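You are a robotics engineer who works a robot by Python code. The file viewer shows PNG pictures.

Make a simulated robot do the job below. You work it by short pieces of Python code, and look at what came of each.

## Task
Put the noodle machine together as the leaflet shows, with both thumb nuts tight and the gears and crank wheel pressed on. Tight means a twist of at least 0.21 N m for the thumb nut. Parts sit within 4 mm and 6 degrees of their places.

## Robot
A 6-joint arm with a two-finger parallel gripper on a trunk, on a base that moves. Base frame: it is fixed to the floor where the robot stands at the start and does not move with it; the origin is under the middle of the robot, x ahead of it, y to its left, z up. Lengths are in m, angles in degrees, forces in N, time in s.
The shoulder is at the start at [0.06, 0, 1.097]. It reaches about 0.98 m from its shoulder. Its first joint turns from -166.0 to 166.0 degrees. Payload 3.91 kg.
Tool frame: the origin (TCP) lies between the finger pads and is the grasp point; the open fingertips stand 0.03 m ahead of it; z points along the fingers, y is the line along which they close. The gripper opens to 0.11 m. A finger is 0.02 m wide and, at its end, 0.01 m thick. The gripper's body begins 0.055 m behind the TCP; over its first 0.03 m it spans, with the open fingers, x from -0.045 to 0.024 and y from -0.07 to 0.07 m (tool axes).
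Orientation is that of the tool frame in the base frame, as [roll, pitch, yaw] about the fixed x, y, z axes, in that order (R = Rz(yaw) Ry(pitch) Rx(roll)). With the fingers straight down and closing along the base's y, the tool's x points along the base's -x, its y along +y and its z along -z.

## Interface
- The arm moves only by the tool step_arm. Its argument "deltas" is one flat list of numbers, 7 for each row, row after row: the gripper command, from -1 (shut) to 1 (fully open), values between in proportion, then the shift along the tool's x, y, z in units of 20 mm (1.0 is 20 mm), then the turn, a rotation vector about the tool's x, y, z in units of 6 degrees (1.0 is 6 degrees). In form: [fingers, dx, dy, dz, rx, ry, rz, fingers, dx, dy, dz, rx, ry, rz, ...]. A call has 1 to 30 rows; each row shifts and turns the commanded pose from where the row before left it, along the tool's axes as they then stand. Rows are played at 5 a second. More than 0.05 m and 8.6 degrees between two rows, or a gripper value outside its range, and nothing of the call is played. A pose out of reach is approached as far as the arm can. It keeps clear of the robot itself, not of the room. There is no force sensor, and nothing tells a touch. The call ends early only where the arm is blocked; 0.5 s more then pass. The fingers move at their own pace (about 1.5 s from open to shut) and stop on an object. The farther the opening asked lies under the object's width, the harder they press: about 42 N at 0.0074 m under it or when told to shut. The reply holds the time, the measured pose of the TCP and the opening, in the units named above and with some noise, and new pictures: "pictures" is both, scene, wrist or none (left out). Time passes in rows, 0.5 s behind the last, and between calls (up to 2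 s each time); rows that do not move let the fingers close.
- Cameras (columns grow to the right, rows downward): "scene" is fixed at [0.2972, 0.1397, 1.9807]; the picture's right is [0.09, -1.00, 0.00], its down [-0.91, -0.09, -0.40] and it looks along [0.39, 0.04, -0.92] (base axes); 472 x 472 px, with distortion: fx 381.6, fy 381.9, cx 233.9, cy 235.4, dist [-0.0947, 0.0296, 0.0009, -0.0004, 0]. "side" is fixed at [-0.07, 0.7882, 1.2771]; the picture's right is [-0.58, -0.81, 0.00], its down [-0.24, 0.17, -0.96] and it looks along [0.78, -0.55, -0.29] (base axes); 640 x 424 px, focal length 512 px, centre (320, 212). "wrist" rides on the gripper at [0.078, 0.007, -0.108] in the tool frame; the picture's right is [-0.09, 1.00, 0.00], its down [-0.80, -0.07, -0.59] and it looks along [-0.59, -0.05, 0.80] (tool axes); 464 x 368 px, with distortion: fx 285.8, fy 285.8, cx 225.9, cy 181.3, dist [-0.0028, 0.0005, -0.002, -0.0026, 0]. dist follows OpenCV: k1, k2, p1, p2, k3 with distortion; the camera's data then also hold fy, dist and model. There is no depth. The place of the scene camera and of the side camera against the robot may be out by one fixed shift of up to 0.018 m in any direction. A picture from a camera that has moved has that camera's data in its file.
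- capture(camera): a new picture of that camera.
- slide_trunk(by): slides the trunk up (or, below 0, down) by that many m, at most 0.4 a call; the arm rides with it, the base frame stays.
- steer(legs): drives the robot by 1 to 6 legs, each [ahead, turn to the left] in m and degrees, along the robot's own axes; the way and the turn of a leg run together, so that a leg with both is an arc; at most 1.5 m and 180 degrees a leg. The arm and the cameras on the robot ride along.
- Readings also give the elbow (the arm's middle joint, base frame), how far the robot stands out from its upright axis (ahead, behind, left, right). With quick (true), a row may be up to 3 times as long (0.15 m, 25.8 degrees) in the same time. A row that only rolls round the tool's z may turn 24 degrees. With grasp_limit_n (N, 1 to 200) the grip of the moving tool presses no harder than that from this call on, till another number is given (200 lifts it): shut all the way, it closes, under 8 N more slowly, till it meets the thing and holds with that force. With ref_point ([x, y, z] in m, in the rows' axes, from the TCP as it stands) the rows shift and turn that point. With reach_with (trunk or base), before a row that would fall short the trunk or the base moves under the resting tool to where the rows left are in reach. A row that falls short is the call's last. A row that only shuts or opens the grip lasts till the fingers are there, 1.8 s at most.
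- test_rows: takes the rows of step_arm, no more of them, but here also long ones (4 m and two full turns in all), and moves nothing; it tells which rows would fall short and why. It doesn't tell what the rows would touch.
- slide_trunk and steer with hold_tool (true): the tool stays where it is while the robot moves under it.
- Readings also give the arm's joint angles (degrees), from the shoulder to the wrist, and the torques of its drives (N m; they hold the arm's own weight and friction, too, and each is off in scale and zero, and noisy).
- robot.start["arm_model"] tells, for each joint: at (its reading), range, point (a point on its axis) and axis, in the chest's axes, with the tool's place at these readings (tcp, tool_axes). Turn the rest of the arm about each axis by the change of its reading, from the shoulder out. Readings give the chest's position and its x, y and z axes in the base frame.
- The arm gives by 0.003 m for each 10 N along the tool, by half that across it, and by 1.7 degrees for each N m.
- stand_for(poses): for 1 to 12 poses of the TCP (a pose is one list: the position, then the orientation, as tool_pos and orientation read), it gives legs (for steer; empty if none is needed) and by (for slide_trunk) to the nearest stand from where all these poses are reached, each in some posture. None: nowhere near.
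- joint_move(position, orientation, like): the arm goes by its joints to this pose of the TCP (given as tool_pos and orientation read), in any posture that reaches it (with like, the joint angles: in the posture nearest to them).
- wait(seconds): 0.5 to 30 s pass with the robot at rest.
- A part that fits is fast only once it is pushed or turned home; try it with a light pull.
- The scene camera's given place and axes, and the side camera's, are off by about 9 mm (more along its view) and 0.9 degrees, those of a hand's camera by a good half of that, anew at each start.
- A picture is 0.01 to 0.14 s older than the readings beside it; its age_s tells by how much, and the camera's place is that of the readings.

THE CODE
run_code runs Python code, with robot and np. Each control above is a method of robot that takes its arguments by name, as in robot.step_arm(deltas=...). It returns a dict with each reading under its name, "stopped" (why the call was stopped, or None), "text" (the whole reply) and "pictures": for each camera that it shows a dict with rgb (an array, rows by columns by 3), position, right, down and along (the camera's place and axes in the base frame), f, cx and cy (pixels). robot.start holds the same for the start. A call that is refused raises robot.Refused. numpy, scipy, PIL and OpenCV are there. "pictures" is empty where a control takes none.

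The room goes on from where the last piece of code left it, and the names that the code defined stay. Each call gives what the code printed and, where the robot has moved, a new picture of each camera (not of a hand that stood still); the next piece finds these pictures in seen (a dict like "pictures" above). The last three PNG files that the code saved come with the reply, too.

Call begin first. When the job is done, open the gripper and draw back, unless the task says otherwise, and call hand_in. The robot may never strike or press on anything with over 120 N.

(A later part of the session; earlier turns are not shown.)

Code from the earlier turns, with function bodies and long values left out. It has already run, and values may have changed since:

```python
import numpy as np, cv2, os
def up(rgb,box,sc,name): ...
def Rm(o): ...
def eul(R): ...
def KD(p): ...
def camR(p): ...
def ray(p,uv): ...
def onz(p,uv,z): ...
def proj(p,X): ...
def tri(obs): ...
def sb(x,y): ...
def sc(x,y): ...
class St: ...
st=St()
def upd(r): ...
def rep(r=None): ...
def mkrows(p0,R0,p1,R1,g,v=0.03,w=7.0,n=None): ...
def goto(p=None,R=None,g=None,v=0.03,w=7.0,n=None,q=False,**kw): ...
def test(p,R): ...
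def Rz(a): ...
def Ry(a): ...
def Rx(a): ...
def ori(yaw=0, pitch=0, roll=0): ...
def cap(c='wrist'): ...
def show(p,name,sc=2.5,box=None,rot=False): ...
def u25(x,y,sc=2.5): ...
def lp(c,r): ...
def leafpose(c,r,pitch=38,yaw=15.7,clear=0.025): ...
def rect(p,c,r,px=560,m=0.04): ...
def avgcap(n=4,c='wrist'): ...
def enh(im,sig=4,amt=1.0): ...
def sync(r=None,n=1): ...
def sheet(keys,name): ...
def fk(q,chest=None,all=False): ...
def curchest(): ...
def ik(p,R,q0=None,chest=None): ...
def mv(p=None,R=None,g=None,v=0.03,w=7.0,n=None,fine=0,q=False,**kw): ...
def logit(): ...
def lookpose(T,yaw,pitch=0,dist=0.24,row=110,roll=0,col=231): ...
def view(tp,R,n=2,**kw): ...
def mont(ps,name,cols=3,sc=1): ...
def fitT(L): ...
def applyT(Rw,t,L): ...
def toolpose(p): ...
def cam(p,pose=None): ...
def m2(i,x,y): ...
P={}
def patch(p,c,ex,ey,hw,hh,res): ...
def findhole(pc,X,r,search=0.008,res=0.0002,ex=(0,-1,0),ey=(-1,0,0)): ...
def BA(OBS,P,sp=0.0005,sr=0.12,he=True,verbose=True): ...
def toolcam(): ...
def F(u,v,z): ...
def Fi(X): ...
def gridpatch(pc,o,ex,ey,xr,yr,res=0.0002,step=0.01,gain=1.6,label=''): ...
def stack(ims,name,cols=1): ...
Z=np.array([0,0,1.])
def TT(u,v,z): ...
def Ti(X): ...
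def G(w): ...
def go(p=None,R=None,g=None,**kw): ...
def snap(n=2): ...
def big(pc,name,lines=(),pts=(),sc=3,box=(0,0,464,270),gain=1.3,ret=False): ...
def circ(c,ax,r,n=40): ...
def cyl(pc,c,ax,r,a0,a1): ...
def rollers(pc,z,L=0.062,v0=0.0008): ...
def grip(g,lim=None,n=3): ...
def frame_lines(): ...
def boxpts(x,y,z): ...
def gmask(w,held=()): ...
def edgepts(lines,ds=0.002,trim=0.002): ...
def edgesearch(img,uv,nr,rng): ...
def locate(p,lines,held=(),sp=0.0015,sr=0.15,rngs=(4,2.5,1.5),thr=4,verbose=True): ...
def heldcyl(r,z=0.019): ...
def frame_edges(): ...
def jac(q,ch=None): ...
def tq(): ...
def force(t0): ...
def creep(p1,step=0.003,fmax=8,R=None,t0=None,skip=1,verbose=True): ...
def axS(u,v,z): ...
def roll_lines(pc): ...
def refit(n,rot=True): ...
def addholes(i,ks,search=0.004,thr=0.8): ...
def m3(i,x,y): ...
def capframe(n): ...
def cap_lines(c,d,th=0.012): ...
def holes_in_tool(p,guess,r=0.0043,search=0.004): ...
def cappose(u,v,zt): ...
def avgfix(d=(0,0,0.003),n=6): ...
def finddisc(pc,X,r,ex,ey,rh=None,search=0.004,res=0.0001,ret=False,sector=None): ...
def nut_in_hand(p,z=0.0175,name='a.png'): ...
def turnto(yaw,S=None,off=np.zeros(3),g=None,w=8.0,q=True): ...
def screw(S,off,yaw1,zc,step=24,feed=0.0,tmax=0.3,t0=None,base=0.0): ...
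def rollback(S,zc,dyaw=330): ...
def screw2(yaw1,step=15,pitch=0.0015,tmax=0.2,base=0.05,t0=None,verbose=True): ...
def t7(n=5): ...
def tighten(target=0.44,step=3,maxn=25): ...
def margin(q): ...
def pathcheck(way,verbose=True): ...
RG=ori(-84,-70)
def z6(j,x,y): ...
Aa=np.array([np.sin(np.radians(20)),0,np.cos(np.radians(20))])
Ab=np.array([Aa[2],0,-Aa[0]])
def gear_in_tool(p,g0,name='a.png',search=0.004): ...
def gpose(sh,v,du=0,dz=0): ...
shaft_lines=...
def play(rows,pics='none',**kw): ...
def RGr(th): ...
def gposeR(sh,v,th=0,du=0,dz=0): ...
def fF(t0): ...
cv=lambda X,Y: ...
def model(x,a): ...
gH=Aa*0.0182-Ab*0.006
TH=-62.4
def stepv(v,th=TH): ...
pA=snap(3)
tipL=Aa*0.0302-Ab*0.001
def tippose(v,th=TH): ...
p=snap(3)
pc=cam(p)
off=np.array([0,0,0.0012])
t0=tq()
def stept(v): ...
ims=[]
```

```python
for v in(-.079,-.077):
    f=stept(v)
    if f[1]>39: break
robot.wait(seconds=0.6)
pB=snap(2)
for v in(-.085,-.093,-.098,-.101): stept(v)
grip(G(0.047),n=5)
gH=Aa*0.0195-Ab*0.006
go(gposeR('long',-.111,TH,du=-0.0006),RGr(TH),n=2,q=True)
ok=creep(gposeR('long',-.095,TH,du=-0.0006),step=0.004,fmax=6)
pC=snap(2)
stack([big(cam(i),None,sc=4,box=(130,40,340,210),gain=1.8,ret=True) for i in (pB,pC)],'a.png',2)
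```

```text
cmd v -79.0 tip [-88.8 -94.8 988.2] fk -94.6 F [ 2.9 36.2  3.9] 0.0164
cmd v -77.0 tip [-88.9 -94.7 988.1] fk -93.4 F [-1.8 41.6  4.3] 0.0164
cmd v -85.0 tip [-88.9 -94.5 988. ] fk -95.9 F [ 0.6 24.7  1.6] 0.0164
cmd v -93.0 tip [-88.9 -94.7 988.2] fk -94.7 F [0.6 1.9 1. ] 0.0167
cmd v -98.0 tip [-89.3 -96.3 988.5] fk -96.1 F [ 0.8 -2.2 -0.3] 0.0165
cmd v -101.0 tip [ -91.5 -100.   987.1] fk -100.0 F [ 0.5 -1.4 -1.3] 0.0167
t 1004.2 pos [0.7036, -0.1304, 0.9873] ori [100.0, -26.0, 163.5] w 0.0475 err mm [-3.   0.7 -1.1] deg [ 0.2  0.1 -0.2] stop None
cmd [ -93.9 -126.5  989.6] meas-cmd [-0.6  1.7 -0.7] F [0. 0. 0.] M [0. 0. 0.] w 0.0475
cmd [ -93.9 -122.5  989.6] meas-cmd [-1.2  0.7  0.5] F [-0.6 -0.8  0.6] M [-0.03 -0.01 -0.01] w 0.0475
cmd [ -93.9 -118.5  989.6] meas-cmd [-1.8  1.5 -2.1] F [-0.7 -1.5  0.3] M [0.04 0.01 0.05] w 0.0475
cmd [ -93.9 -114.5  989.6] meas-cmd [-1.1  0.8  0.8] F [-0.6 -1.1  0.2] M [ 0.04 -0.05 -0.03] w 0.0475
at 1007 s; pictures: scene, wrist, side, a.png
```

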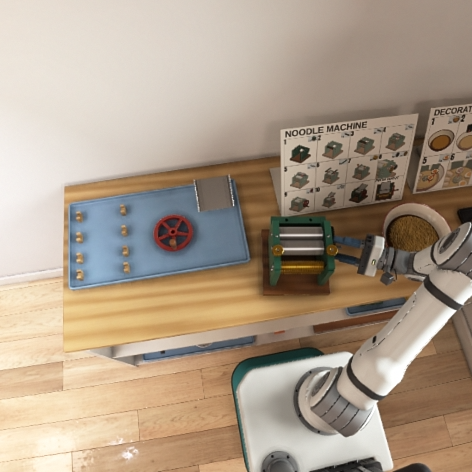

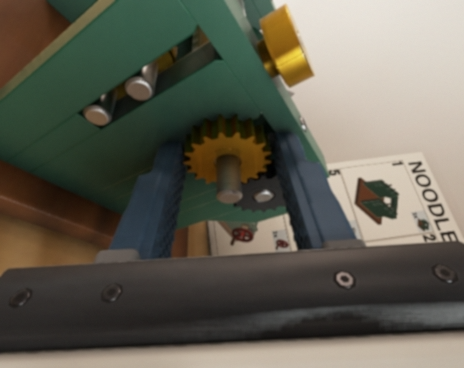

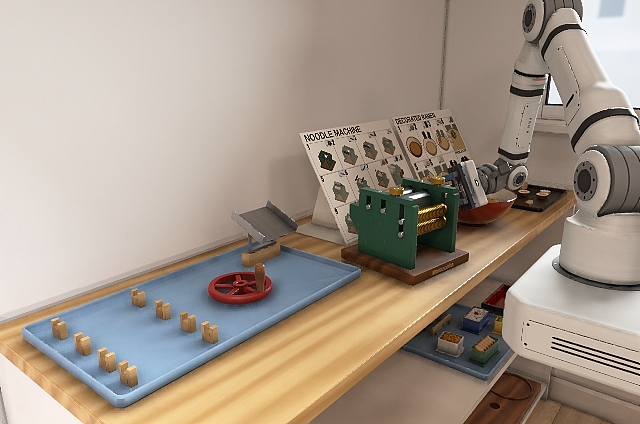

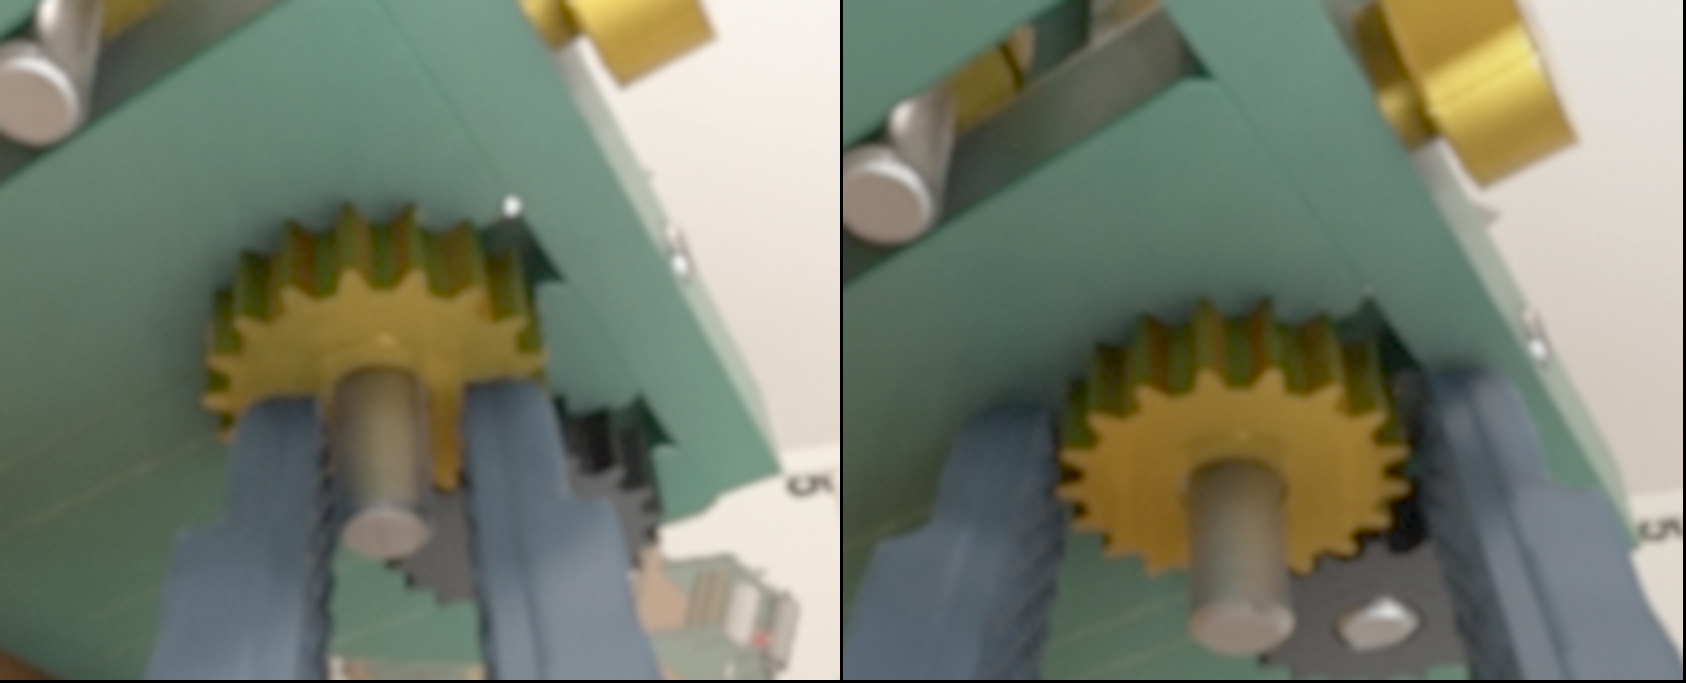

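```python
off=-RGr(TH)[:,1]*0.0007
go(st.p+off,n=1,q=True)
t0=tq()
grip(-1,lim=200,n=3); print(np.round(fF(t0),1))
def stepv(v,th=TH):
    goto(gposeR('long',v,th,du=-0.0006)+off,RGr(th),n=1,q=True); f=fF(t0)
    print('cmd v %.1f'%(v*1e3),'gear v',np.round(Fi(st.mp+st.mR@gH)*1e3,1),'fk',np.round(Fi(fk(st.last['joint angles'])[0]+st.R@gH)[1]*1e3,1),'F',np.round(f,1),st.last['width']); return f
ims=[snap(2)]
for v in(-.0962,-.0974,-.0986,-.0998,-.101):
    f=stepv(v); ims.append(snap(2))
    if f[1]<-7: break
stack([big(cam(i),None,sc=5,box=(180,100,290,220),gain=1.8,ret=True) for i in ims],'a.png',3)
```

```text
t 1008.6 pos [0.6997, -0.1147, 0.9883] ori [100.0, -26.0, 163.5] w 0.0396 err mm [-0.4  0.3 -0.6] deg [ 0.2  0.1 -0.2] stop None
[-3.2  1.1 -1. ]
cmd v -96.2 gear v [-89.2 -94.7 985.5] fk -93.9 F [-0.1 -2.1 -1.3] 0.0396
cmd v -97.4 gear v [-89.1 -94.7 985.6] fk -94.0 F [-0.4 -5.4 -2. ] 0.0396
cmd v -98.6 gear v [-89.3 -96.8 985.5] fk -95.1 F [-0.4 -4.1  2.3] 0.0396
cmd v -99.8 gear v [-89.1 -97.4 986.2] fk -96.8 F [-0.6 -2.2  3.2] 0.0396
cmd v -101.0 gear v [-89.2 -97.4 986.2] fk -97.2 F [-0.2 -7.4  2.2] 0.0396
at 1011 s; pictures: scene, wrist, side, a.png
```

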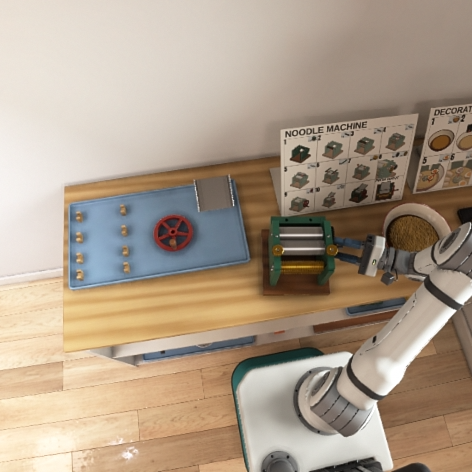

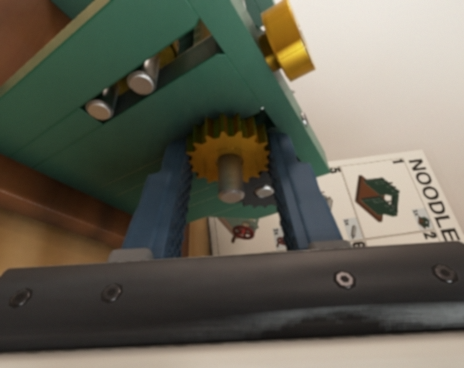

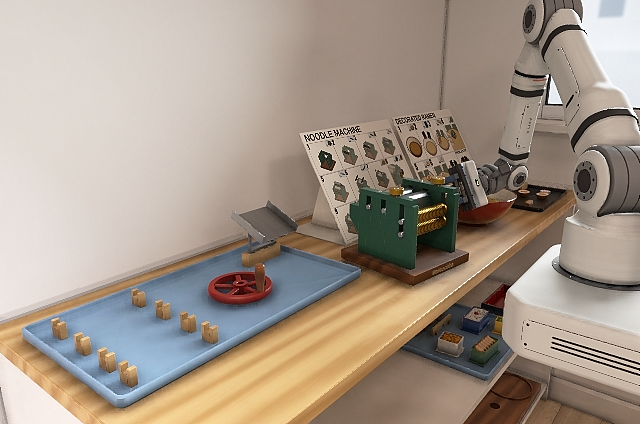

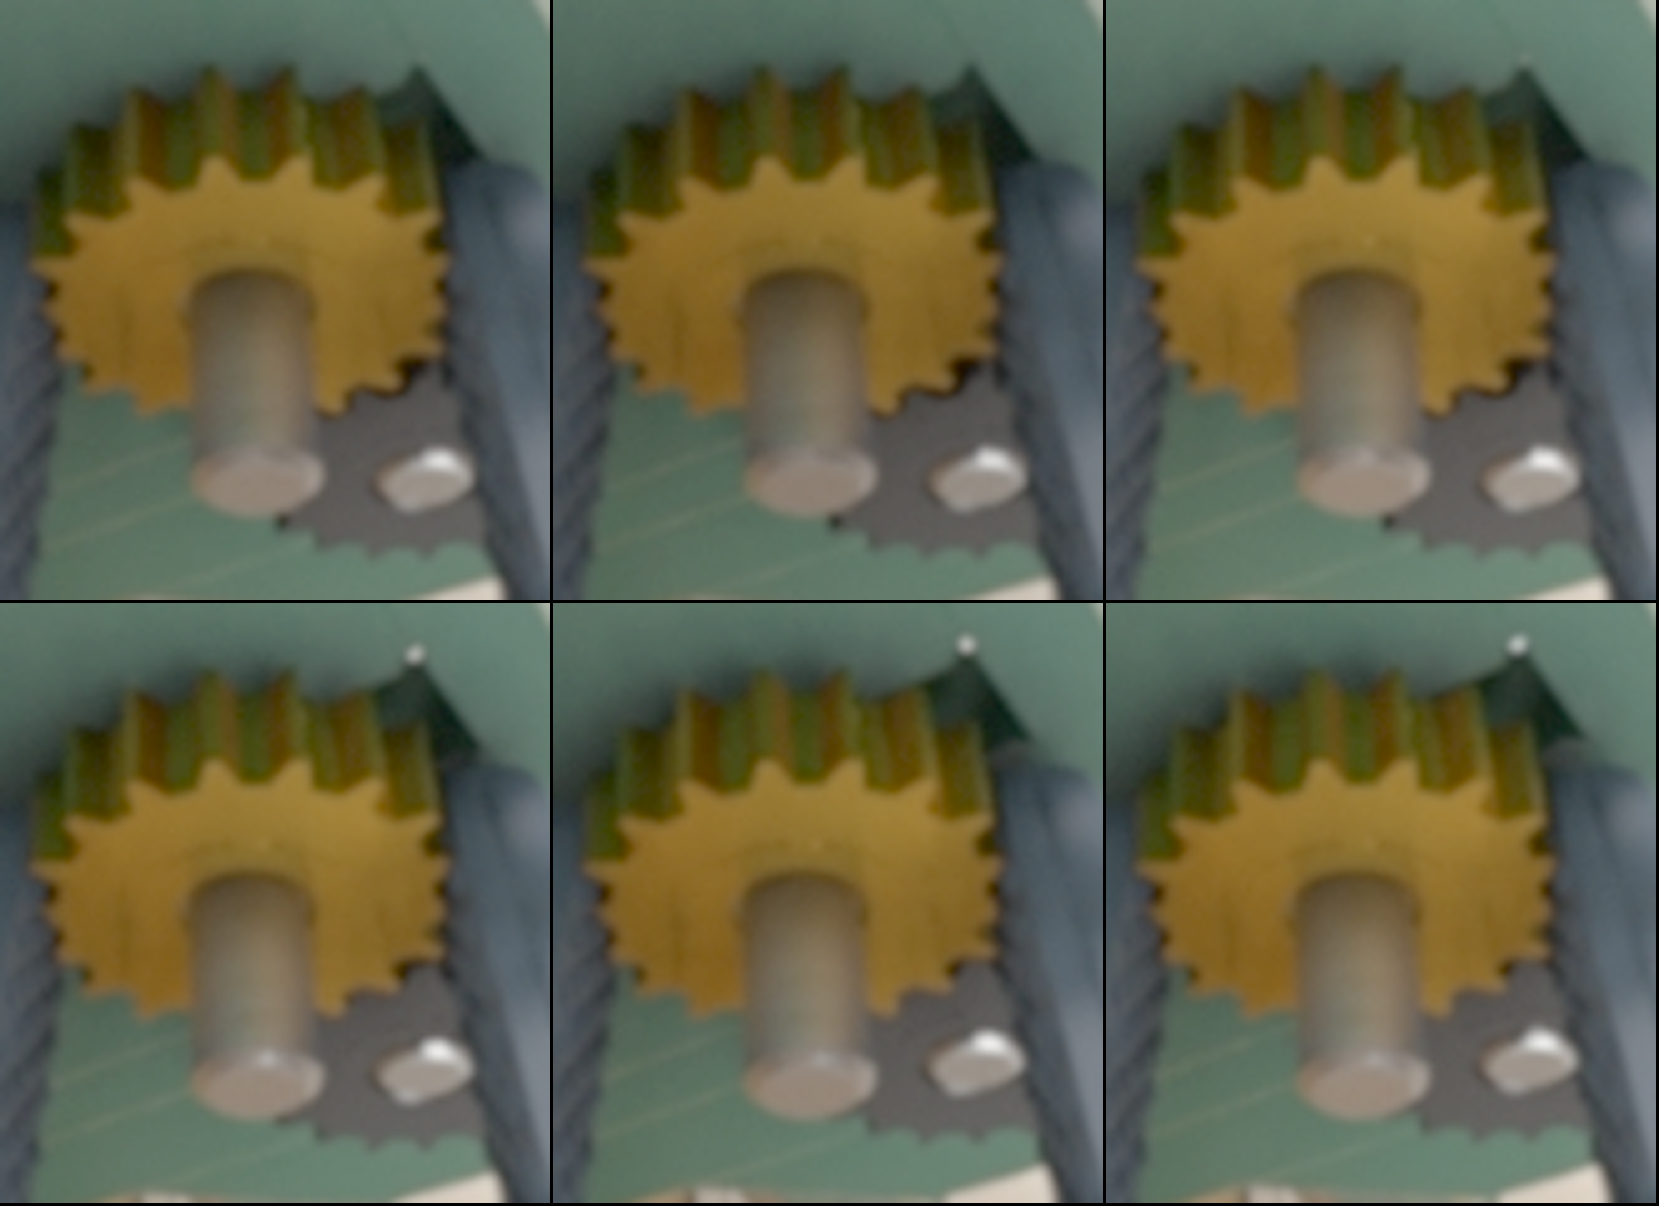

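```python
ims=[]
for v in(-.102,-.103,-.104):
    f=stepv(v); ims.append(snap(2))
    if f[1]<-11: break
stack([big(cam(i),None,sc=5,box=(180,100,290,220),gain=1.8,ret=True) for i in ims],'a.png',3)
```

```text
cmd v -102.0 gear v [ -89.6 -100.2  986.5] fk -102.3 F [-0.1  0.8  2.1] 0.0396
cmd v -103.0 gear v [ -88.8 -101.6  985. ] fk -102.5 F [-0.6  0.4  1.3] 0.0396
cmd v -104.0 gear v [ -89.4 -102.1  985.8] fk -103.2 F [-0.7  0.5  2.5] 0.0396
at 1012 s; pictures: scene, wrist, side, a.png
```

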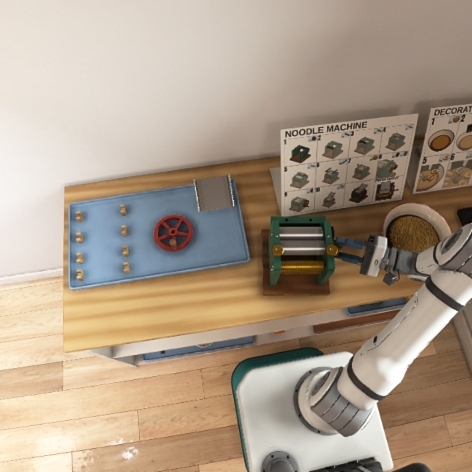

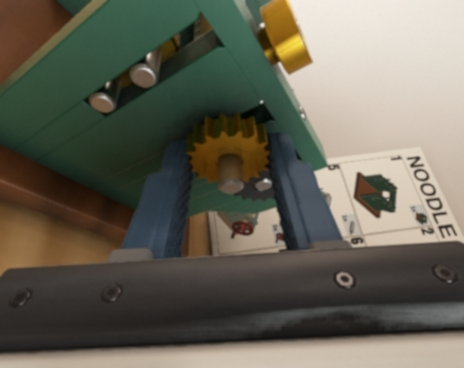

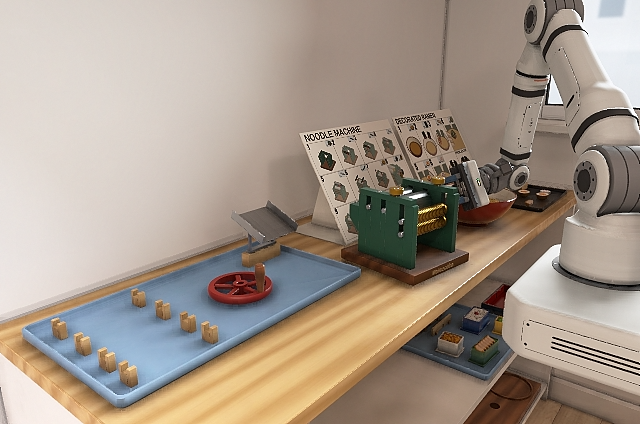

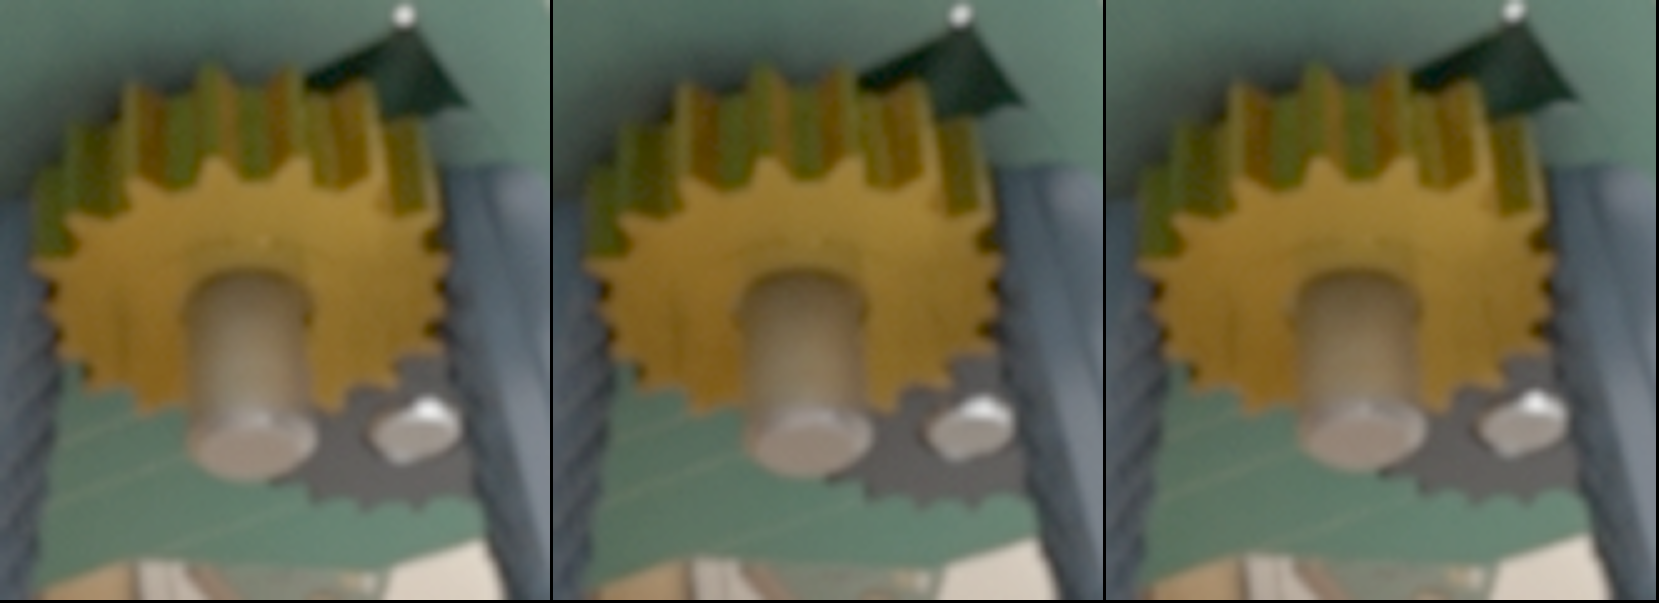

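```python
for v in(-.101,-.098,-.096,-.094,-.092,-.090,-.088,-.0865,-.085):
    f=stepv(v)
    if f[1]>20.5: break
robot.wait(seconds=0.8)
for v in(-.090,-.094): stepv(v)
ims=[snap(2)]
for v in(-.0962,-.0974,-.0986):
    f=stepv(v); ims.append(snap(2))
stack([big(cam(i),None,sc=4,box=(180,100,290,220),gain=1.8,ret=True) for i in ims],'a.png',4)
```

```text
cmd v -101.0 gear v [ -89.4 -100.   986.6] fk -100.1 F [0.4 2.2 2.8] 0.0396
cmd v -98.0 gear v [-88.2 -96.5 986. ] fk -97.0 F [0.8 2.5 1.1] 0.0396
cmd v -96.0 gear v [-89.2 -96.3 985.7] fk -96.4 F [0.9 4.8 3.1] 0.0396
cmd v -94.0 gear v [-89.3 -93.1 986.7] fk -94.7 F [-0.2  4.8  4.7] 0.0396
cmd v -92.0 gear v [-89.3 -93.1 986.7] fk -94.5 F [ 1.4 10.6  5. ] 0.0396
cmd v -90.0 gear v [-89.5 -93.  986.8] fk -92.1 F [-0.6 15.   4.8] 0.0396
cmd v -88.0 gear v [-89.6 -93.  986.7] fk -92.5 F [-0.7 19.1  4.7] 0.0396
cmd v -86.5 gear v [-89.6 -93.  986.7] fk -93.8 F [ 2.8 22.9  5.5] 0.0394
cmd v -90.0 gear v [-89.6 -93.  986.7] fk -94.1 F [ 0.9 11.8  4.1] 0.0394
cmd v -94.0 gear v [-89.6 -93.  986.7] fk -92.8 F [-2.6  1.9  3.2] 0.0394
cmd v -96.2 gear v [-89.6 -93.  986.7] fk -93.3 F [-2.9 -2.8  2.5] 0.0394
cmd v -97.4 gear v [-88.7 -93.8 985.7] fk -94.6 F [-2.3 -3.5  2.5] 0.0394
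cmd v -98.6 gear v [-89.2 -96.  985.3] fk -96.2 F [-0.2 -1.8  3.4] 0.0394
at 1019 s; pictures: scene, wrist, side, a.png
```

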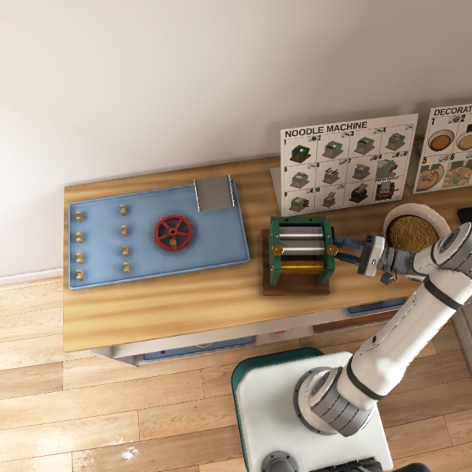

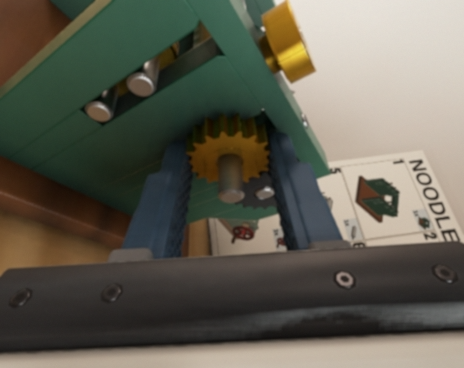

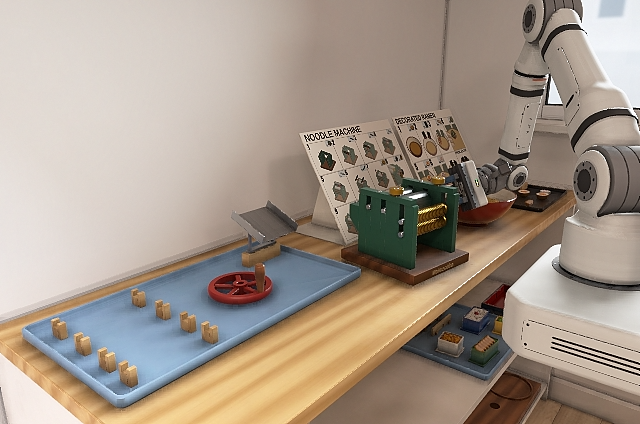

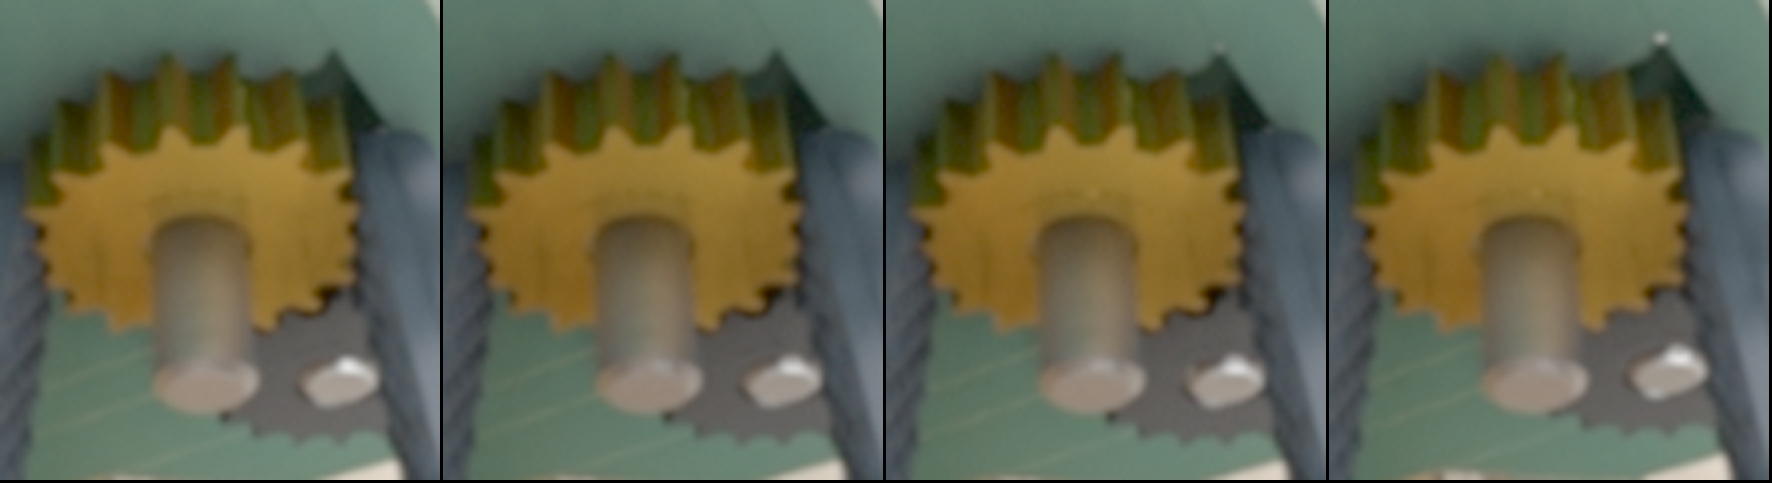

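```python
for v in(-.095,-.092,-.089,-.087):
    f=stepv(v)
    if f[1]>18: break
stepv(-.091); stepv(-.0935)
grip(G(0.047),n=4)
for v in(-.098,-.104,-.112,-.12,-.13,-.14,-.15): go(gposeR('long',v,TH,du=-0.0006),RGr(TH),n=1,q=True)
for th in(-50,-35,-20,-8,0): go(gposeR('long',-.15,th,du=-0.0006),RGr(th),q=True)
def tipp(sh,v,du=0,dz=0): 
    s_=Fi(P[sh]); return F(s_[0]+du,v,s_[2]+dz)-RG@tipL
go(tipp('short',-.135),RG,g=G(0.017),q=True)
for v in(-.13,-.125,-.12,-.116,-.112): go(tipp('short',v),RG,n=1,q=True)
refit(6)
go(tipp('short',-.108),RG)
p=snap(3); pc=cam(p); big(pc,'a.png',shaft_lines(pc),sc=5,box=(110,40,340,210),gain=1.8)
```

```text
cmd v -95.0 gear v [-89.3 -95.9 985.3] fk -96.5 F [-1.4  6.8 -0.2] 0.0394
cmd v -92.0 gear v [-89.3 -92.8 984.7] fk -94.4 F [-0.8  9.2  1.4] 0.0397
cmd v -89.0 gear v [-89.3 -92.8 984.8] fk -94.5 F [ 0.6 16.6  1.5] 0.039
cmd v -87.0 gear v [-89.4 -92.8 984.7] fk -94.7 F [ 1.3 21.4  1.6] 0.039
cmd v -91.0 gear v [-89.4 -92.8 984.8] fk -93.2 F [0.7 8.4 3.6] 0.039
cmd v -93.5 gear v [-89.4 -92.8 984.8] fk -93.2 F [0.4 4.3 4.1] 0.039
t 1022.8 pos [0.6998, -0.1128, 0.9902] ori [100.1, -25.9, 163.8] w 0.0473 err mm [-0.1  0.7  1.3] deg [0.1 0.1 0.1] stop None
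rot [ 0.1549  0.1354 -0.2339] shift [-1.1693  0.729  -0.2896] rms mm [0.9214 0.6227 0.7706] deg [0.0492 0.0292 0.0668]
t 1036.0 pos [0.7483, -0.1335, 0.9882] ori [-179.7, -69.6, 95.9] w 0.0171 err mm [-1.4  0.1  0.6] deg [-0.4  0.1  0.2] stop None
at 1036 s; pictures: scene, wrist, side, a.png
```

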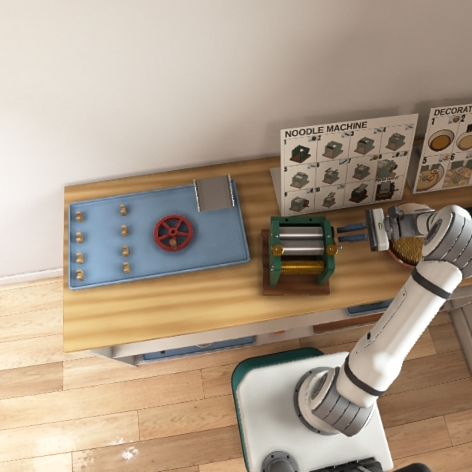

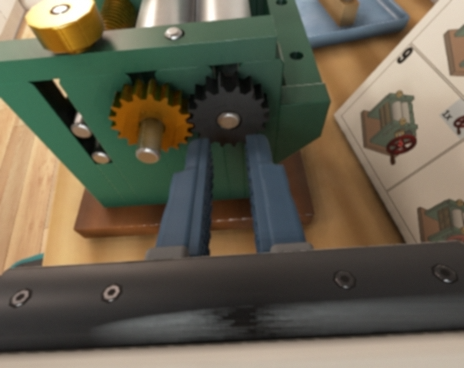

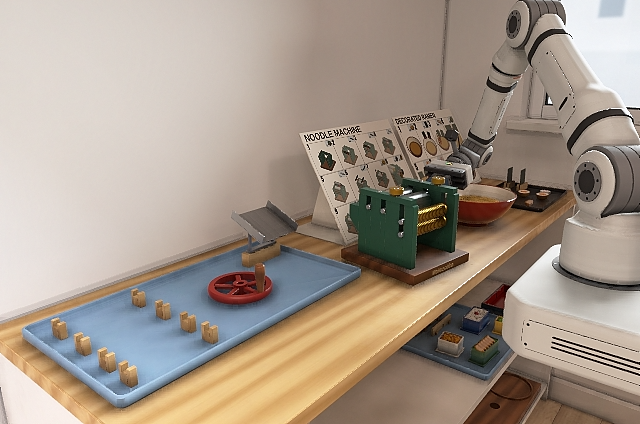

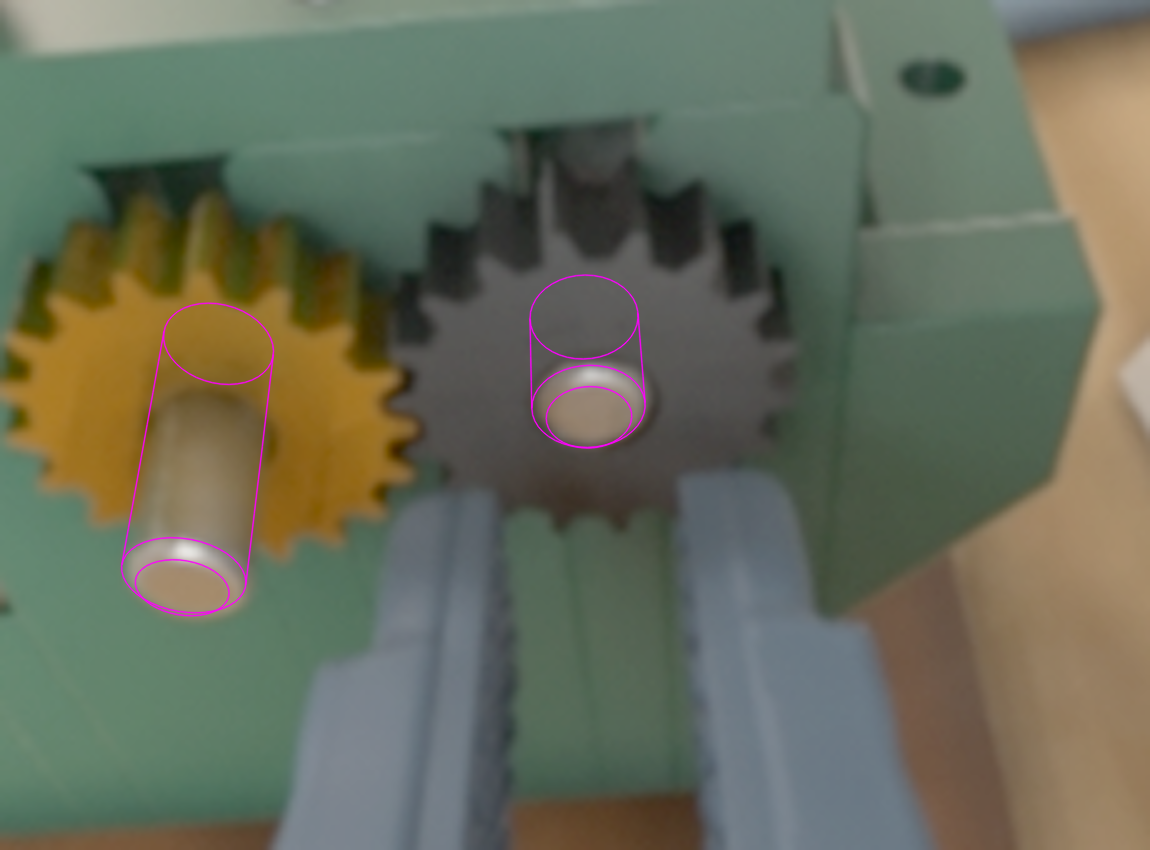

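```python
go(tipp('short',-.104,du=0.0007),RG,n=1,q=True)
ok=creep(tipp('short',-.082,du=0.0007),step=0.0025,fmax=24)
print(np.round(Fi(st.mp+st.mR@tipL)*1e3,1))
robot.wait(seconds=0.6)
for v in(-.092,-.10,-.11,-.125): go(tipp('short',v,du=0.0007),RG,n=1,q=True)
go(tipp('long',-.14,du=0.02),RG,g=G(0.06))
for v in(-.143,-.146,-.149): go(tipp('long',v,du=0.02),RG,n=1,q=True)
refit(4,rot=False)
p=snap(3); pc=cam(p); pGears=p; big(pc,'a.png',shaft_lines(pc),sc=5,box=(130,10,340,150),gain=1.8)
```

```text
cmd [ -46.1 -131.8  987.6] meas-cmd [-0.5  0.5 -0.4] F [0. 0. 0.] M [0. 0. 0.] w 0.0171
cmd [ -46.1 -129.3  987.6] meas-cmd [-0.6  0.3 -0.3] F [-0.5 -0.9  1. ] M [-0.11 -0.   -0.08] w 0.0171
cmd [ -46.1 -126.9  987.6] meas-cmd [-0.4 -0.1 -0.5] F [-0.6 -0.8  1.1] M [-0.14 -0.01 -0.08] w 0.0171
cmd [ -46.1 -124.4  987.6] meas-cmd [-0.6 -0.5 -0.1] F [-1.5  2.2  0.6] M [-0.18 -0.02 -0.04] w 0.0172
cmd [ -46.1 -122.   987.6] meas-cmd [-0.6 -2.7 -0.1] F [0.7 9.1 0.3] M [-0.15  0.05 -0.01] w 0.0172
cmd [ -46.1 -119.5  987.6] meas-cmd [-0.5 -5.1 -0.1] F [ 1.  13.8  1.1] M [-0.21 -0.   -0.11] w 0.0172
cmd [ -46.1 -117.1  987.6] meas-cmd [-0.5 -7.4 -0. ] F [ 1.8 18.   1.7] M [-0.21  0.03  0.01] w 0.0172
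cmd [ -46.1 -114.6  987.6] meas-cmd [-0.5 -9.9 -0.1] F [ 1.6 23.   1.9] M [ 0.27 -0.04 -0.1 ] w 0.0172
cmd [ -46.1 -112.2  987.6] meas-cmd [ -0.6 -12.2  -0.1] F [ 2.  29.8  3.1] M [-0.24 -0.02 -0.14] w 0.0172
contact
[-46.8 -94.2 986.3]
t 1044.7 pos [0.7323, -0.1692, 0.9867] ori [-179.9, -70.0, 96.0] w 0.0598 err mm [ 0.3 -1.5 -1.1] deg [-0.   0.   0.1] stop None
shift [-0.1231  0.1862 -0.8477]
at 1047 s; pictures: scene, wrist, side, a.png
```

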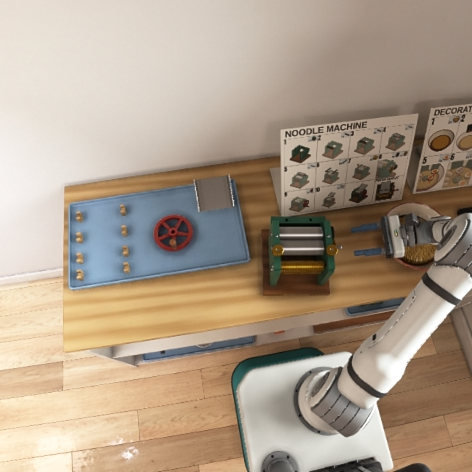

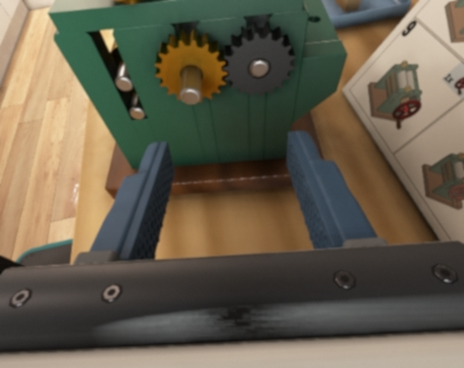

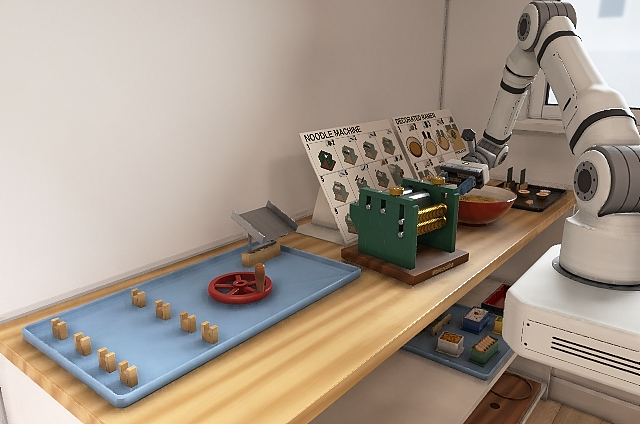

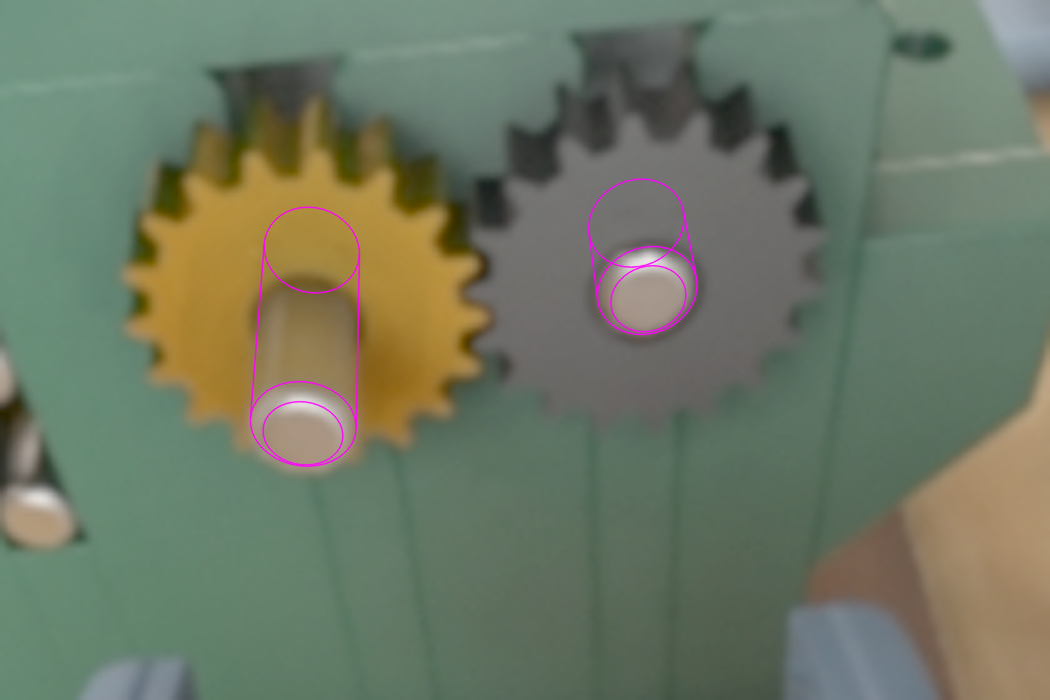

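```python
way=[(F(-.07,-.19,1.08),RG),(F(-.05,-.15,1.15),ori(-84,0)),([0.69,-0.03,1.17],ori(-30,0)),([0.66,0.2,1.16],ori(15,0))]
L1=lookpose(P['hub'],15,-25,dist=0.2,row=85)
L2=lookpose(P['hub'],15,15,dist=0.19,row=85)
print(L1[0],L2[0])
pathcheck(way+[L1,L2])
for p_,R_ in way: go(p_,R_,g=1,q=True)
go(L1[0]+[0,0,0.04],L1[1],q=True)
for i in range(4): go(L1[0]+[0,0,0.03-0.01*i],n=1,q=True)
refit(5)
w1=snap(3)
def wheel_lines(c,ax=Z):
    c=np.array(c); ax=np.array(ax)
    return [circ(c,ax,.0063),circ(c,ax,.014),circ(c-ax*.0045,ax,.0615,90),circ(c-ax*.0045,ax,.05,90)]
big(cam(w1),'a.png',wheel_lines(P['hub'])+[circ(P['htop'],Z,.011)],sc=4,box=(80,0,400,220))
```

```text
[0.8005 0.3965 0.9526] [0.7481 0.3825 0.9602]
q [ 49.  35.   0. 103.  47.  98.  31.]
q [ 23.   9.   0. 107.   0.  63.  77.]
q [  8.   0.   0. 115.   0.  65.  38.]
q [-23.  10.   0. 105.   0.  65.  24.]
q [-25.  78.   0.  19.  11. 106.  27.]
q [-33.  42.   0.  88. -14.  38.  44.]
max ik err 0.00, min joint margin 9, J6 38..106, axis-to-bowl 0.101
rot [ 0.0372 -0.1703  0.1   ] shift [-1.5786 -1.9202  0.3593] rms mm [0.2442 0.77   0.397 ] deg [0.0104 0.0386 0.    ]
at 1060 s; pictures: scene, wrist, side, a.png
```

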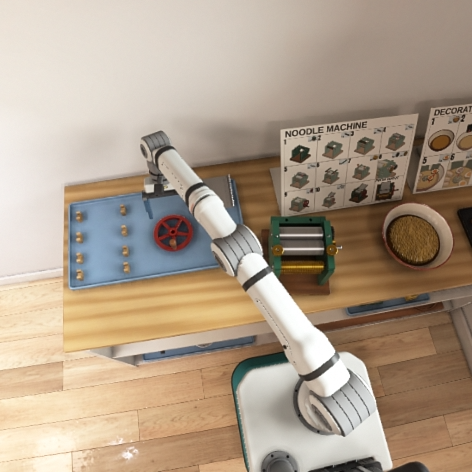

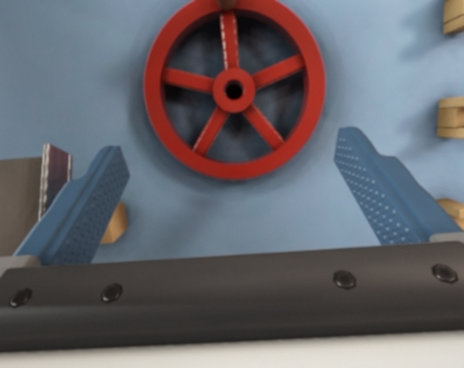

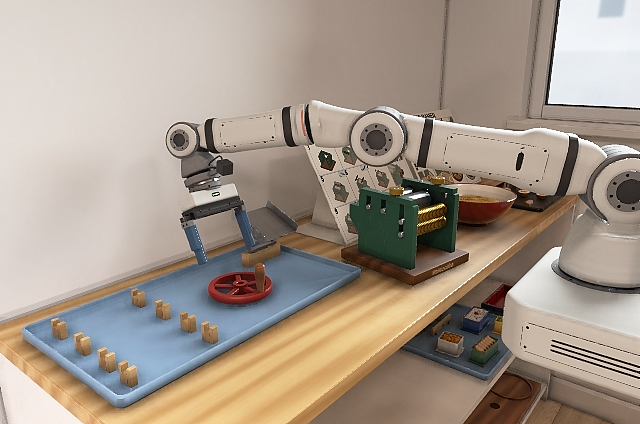

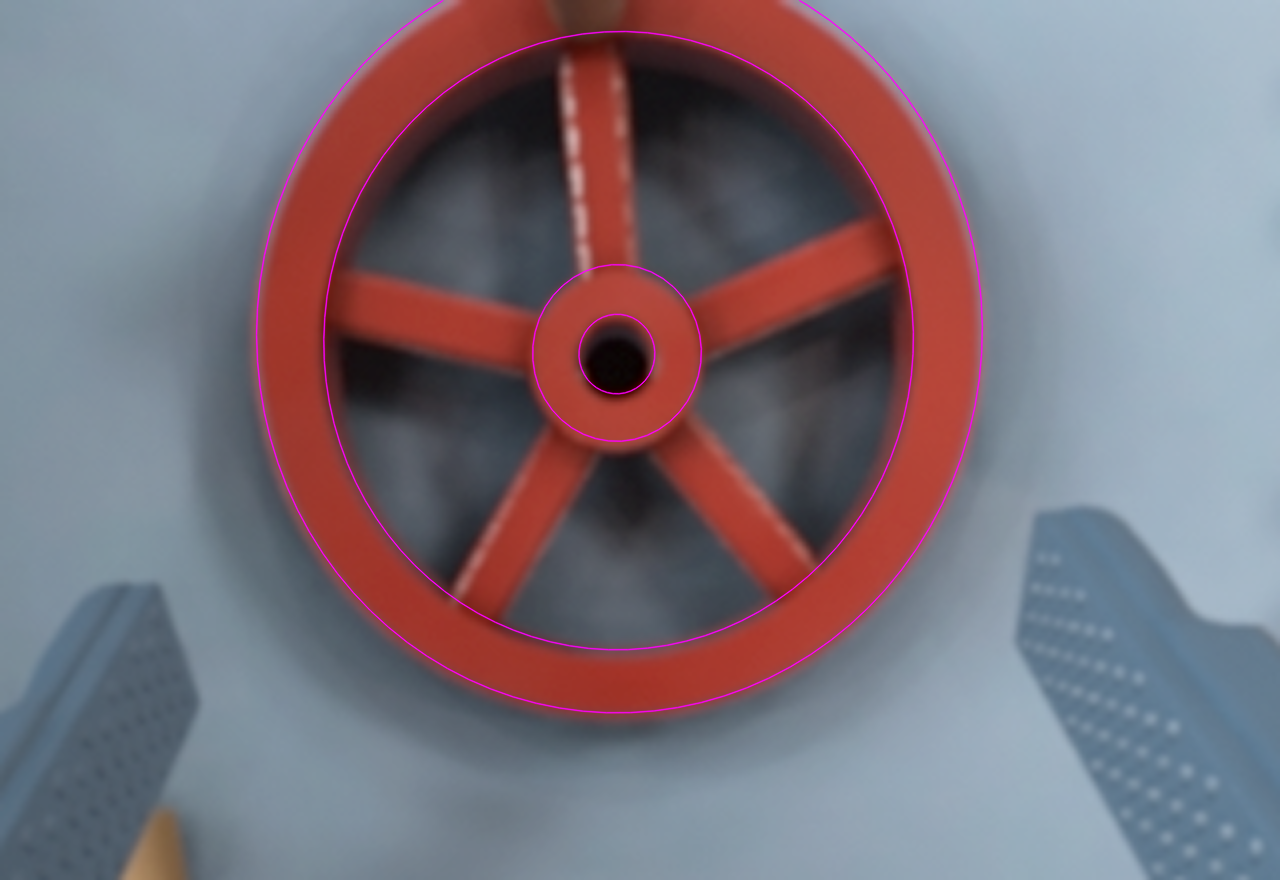

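```python
go(st.p+[0,0,0.05],g=G(0.08),q=True)
go(L2[0]+[0,0,0.05],L2[1],q=True)
for i in range(4): go(L2[0]+[0,0,0.04-0.01*i],n=1,q=True)
refit(5)
w2=snap(3)
L3=lookpose(P['hub'],105,15,dist=0.2,row=85); print(L3[0])
pathcheck([(st.p+[0,0,0.04],st.R),(L3[0]+[0,0,0.04],ori(60,10)),(L3[0]+[0,0,0.04],L3[1]),L3])
big(cam(w2),'a.png',wheel_lines(P['hub'])+[circ(P['htop'],Z,.011)],sc=5,box=(100,0,360,180))
```

```text
rot [-0.3168  0.0339 -0.1373] shift [-0.9296  0.1325 -1.0973] rms mm [0.5342 0.5616 0.5276] deg [0.0103 0.0386 0.049 ]
[0.755  0.3798 0.9685]
q [-33.  38.   0.  86. -12.  44.  42.]
q [-29.  40.   0.  83.   3.  48. -17.]
q [-26.  41.   0.  81.  17.  52. -73.]
q [-26.  44.   0.  83.  18.  48. -75.]
max ik err 0.00, min joint margin 60, J6 42..52, axis-to-bowl 0.600
at 1066 s; pictures: scene, wrist, side, a.png
```

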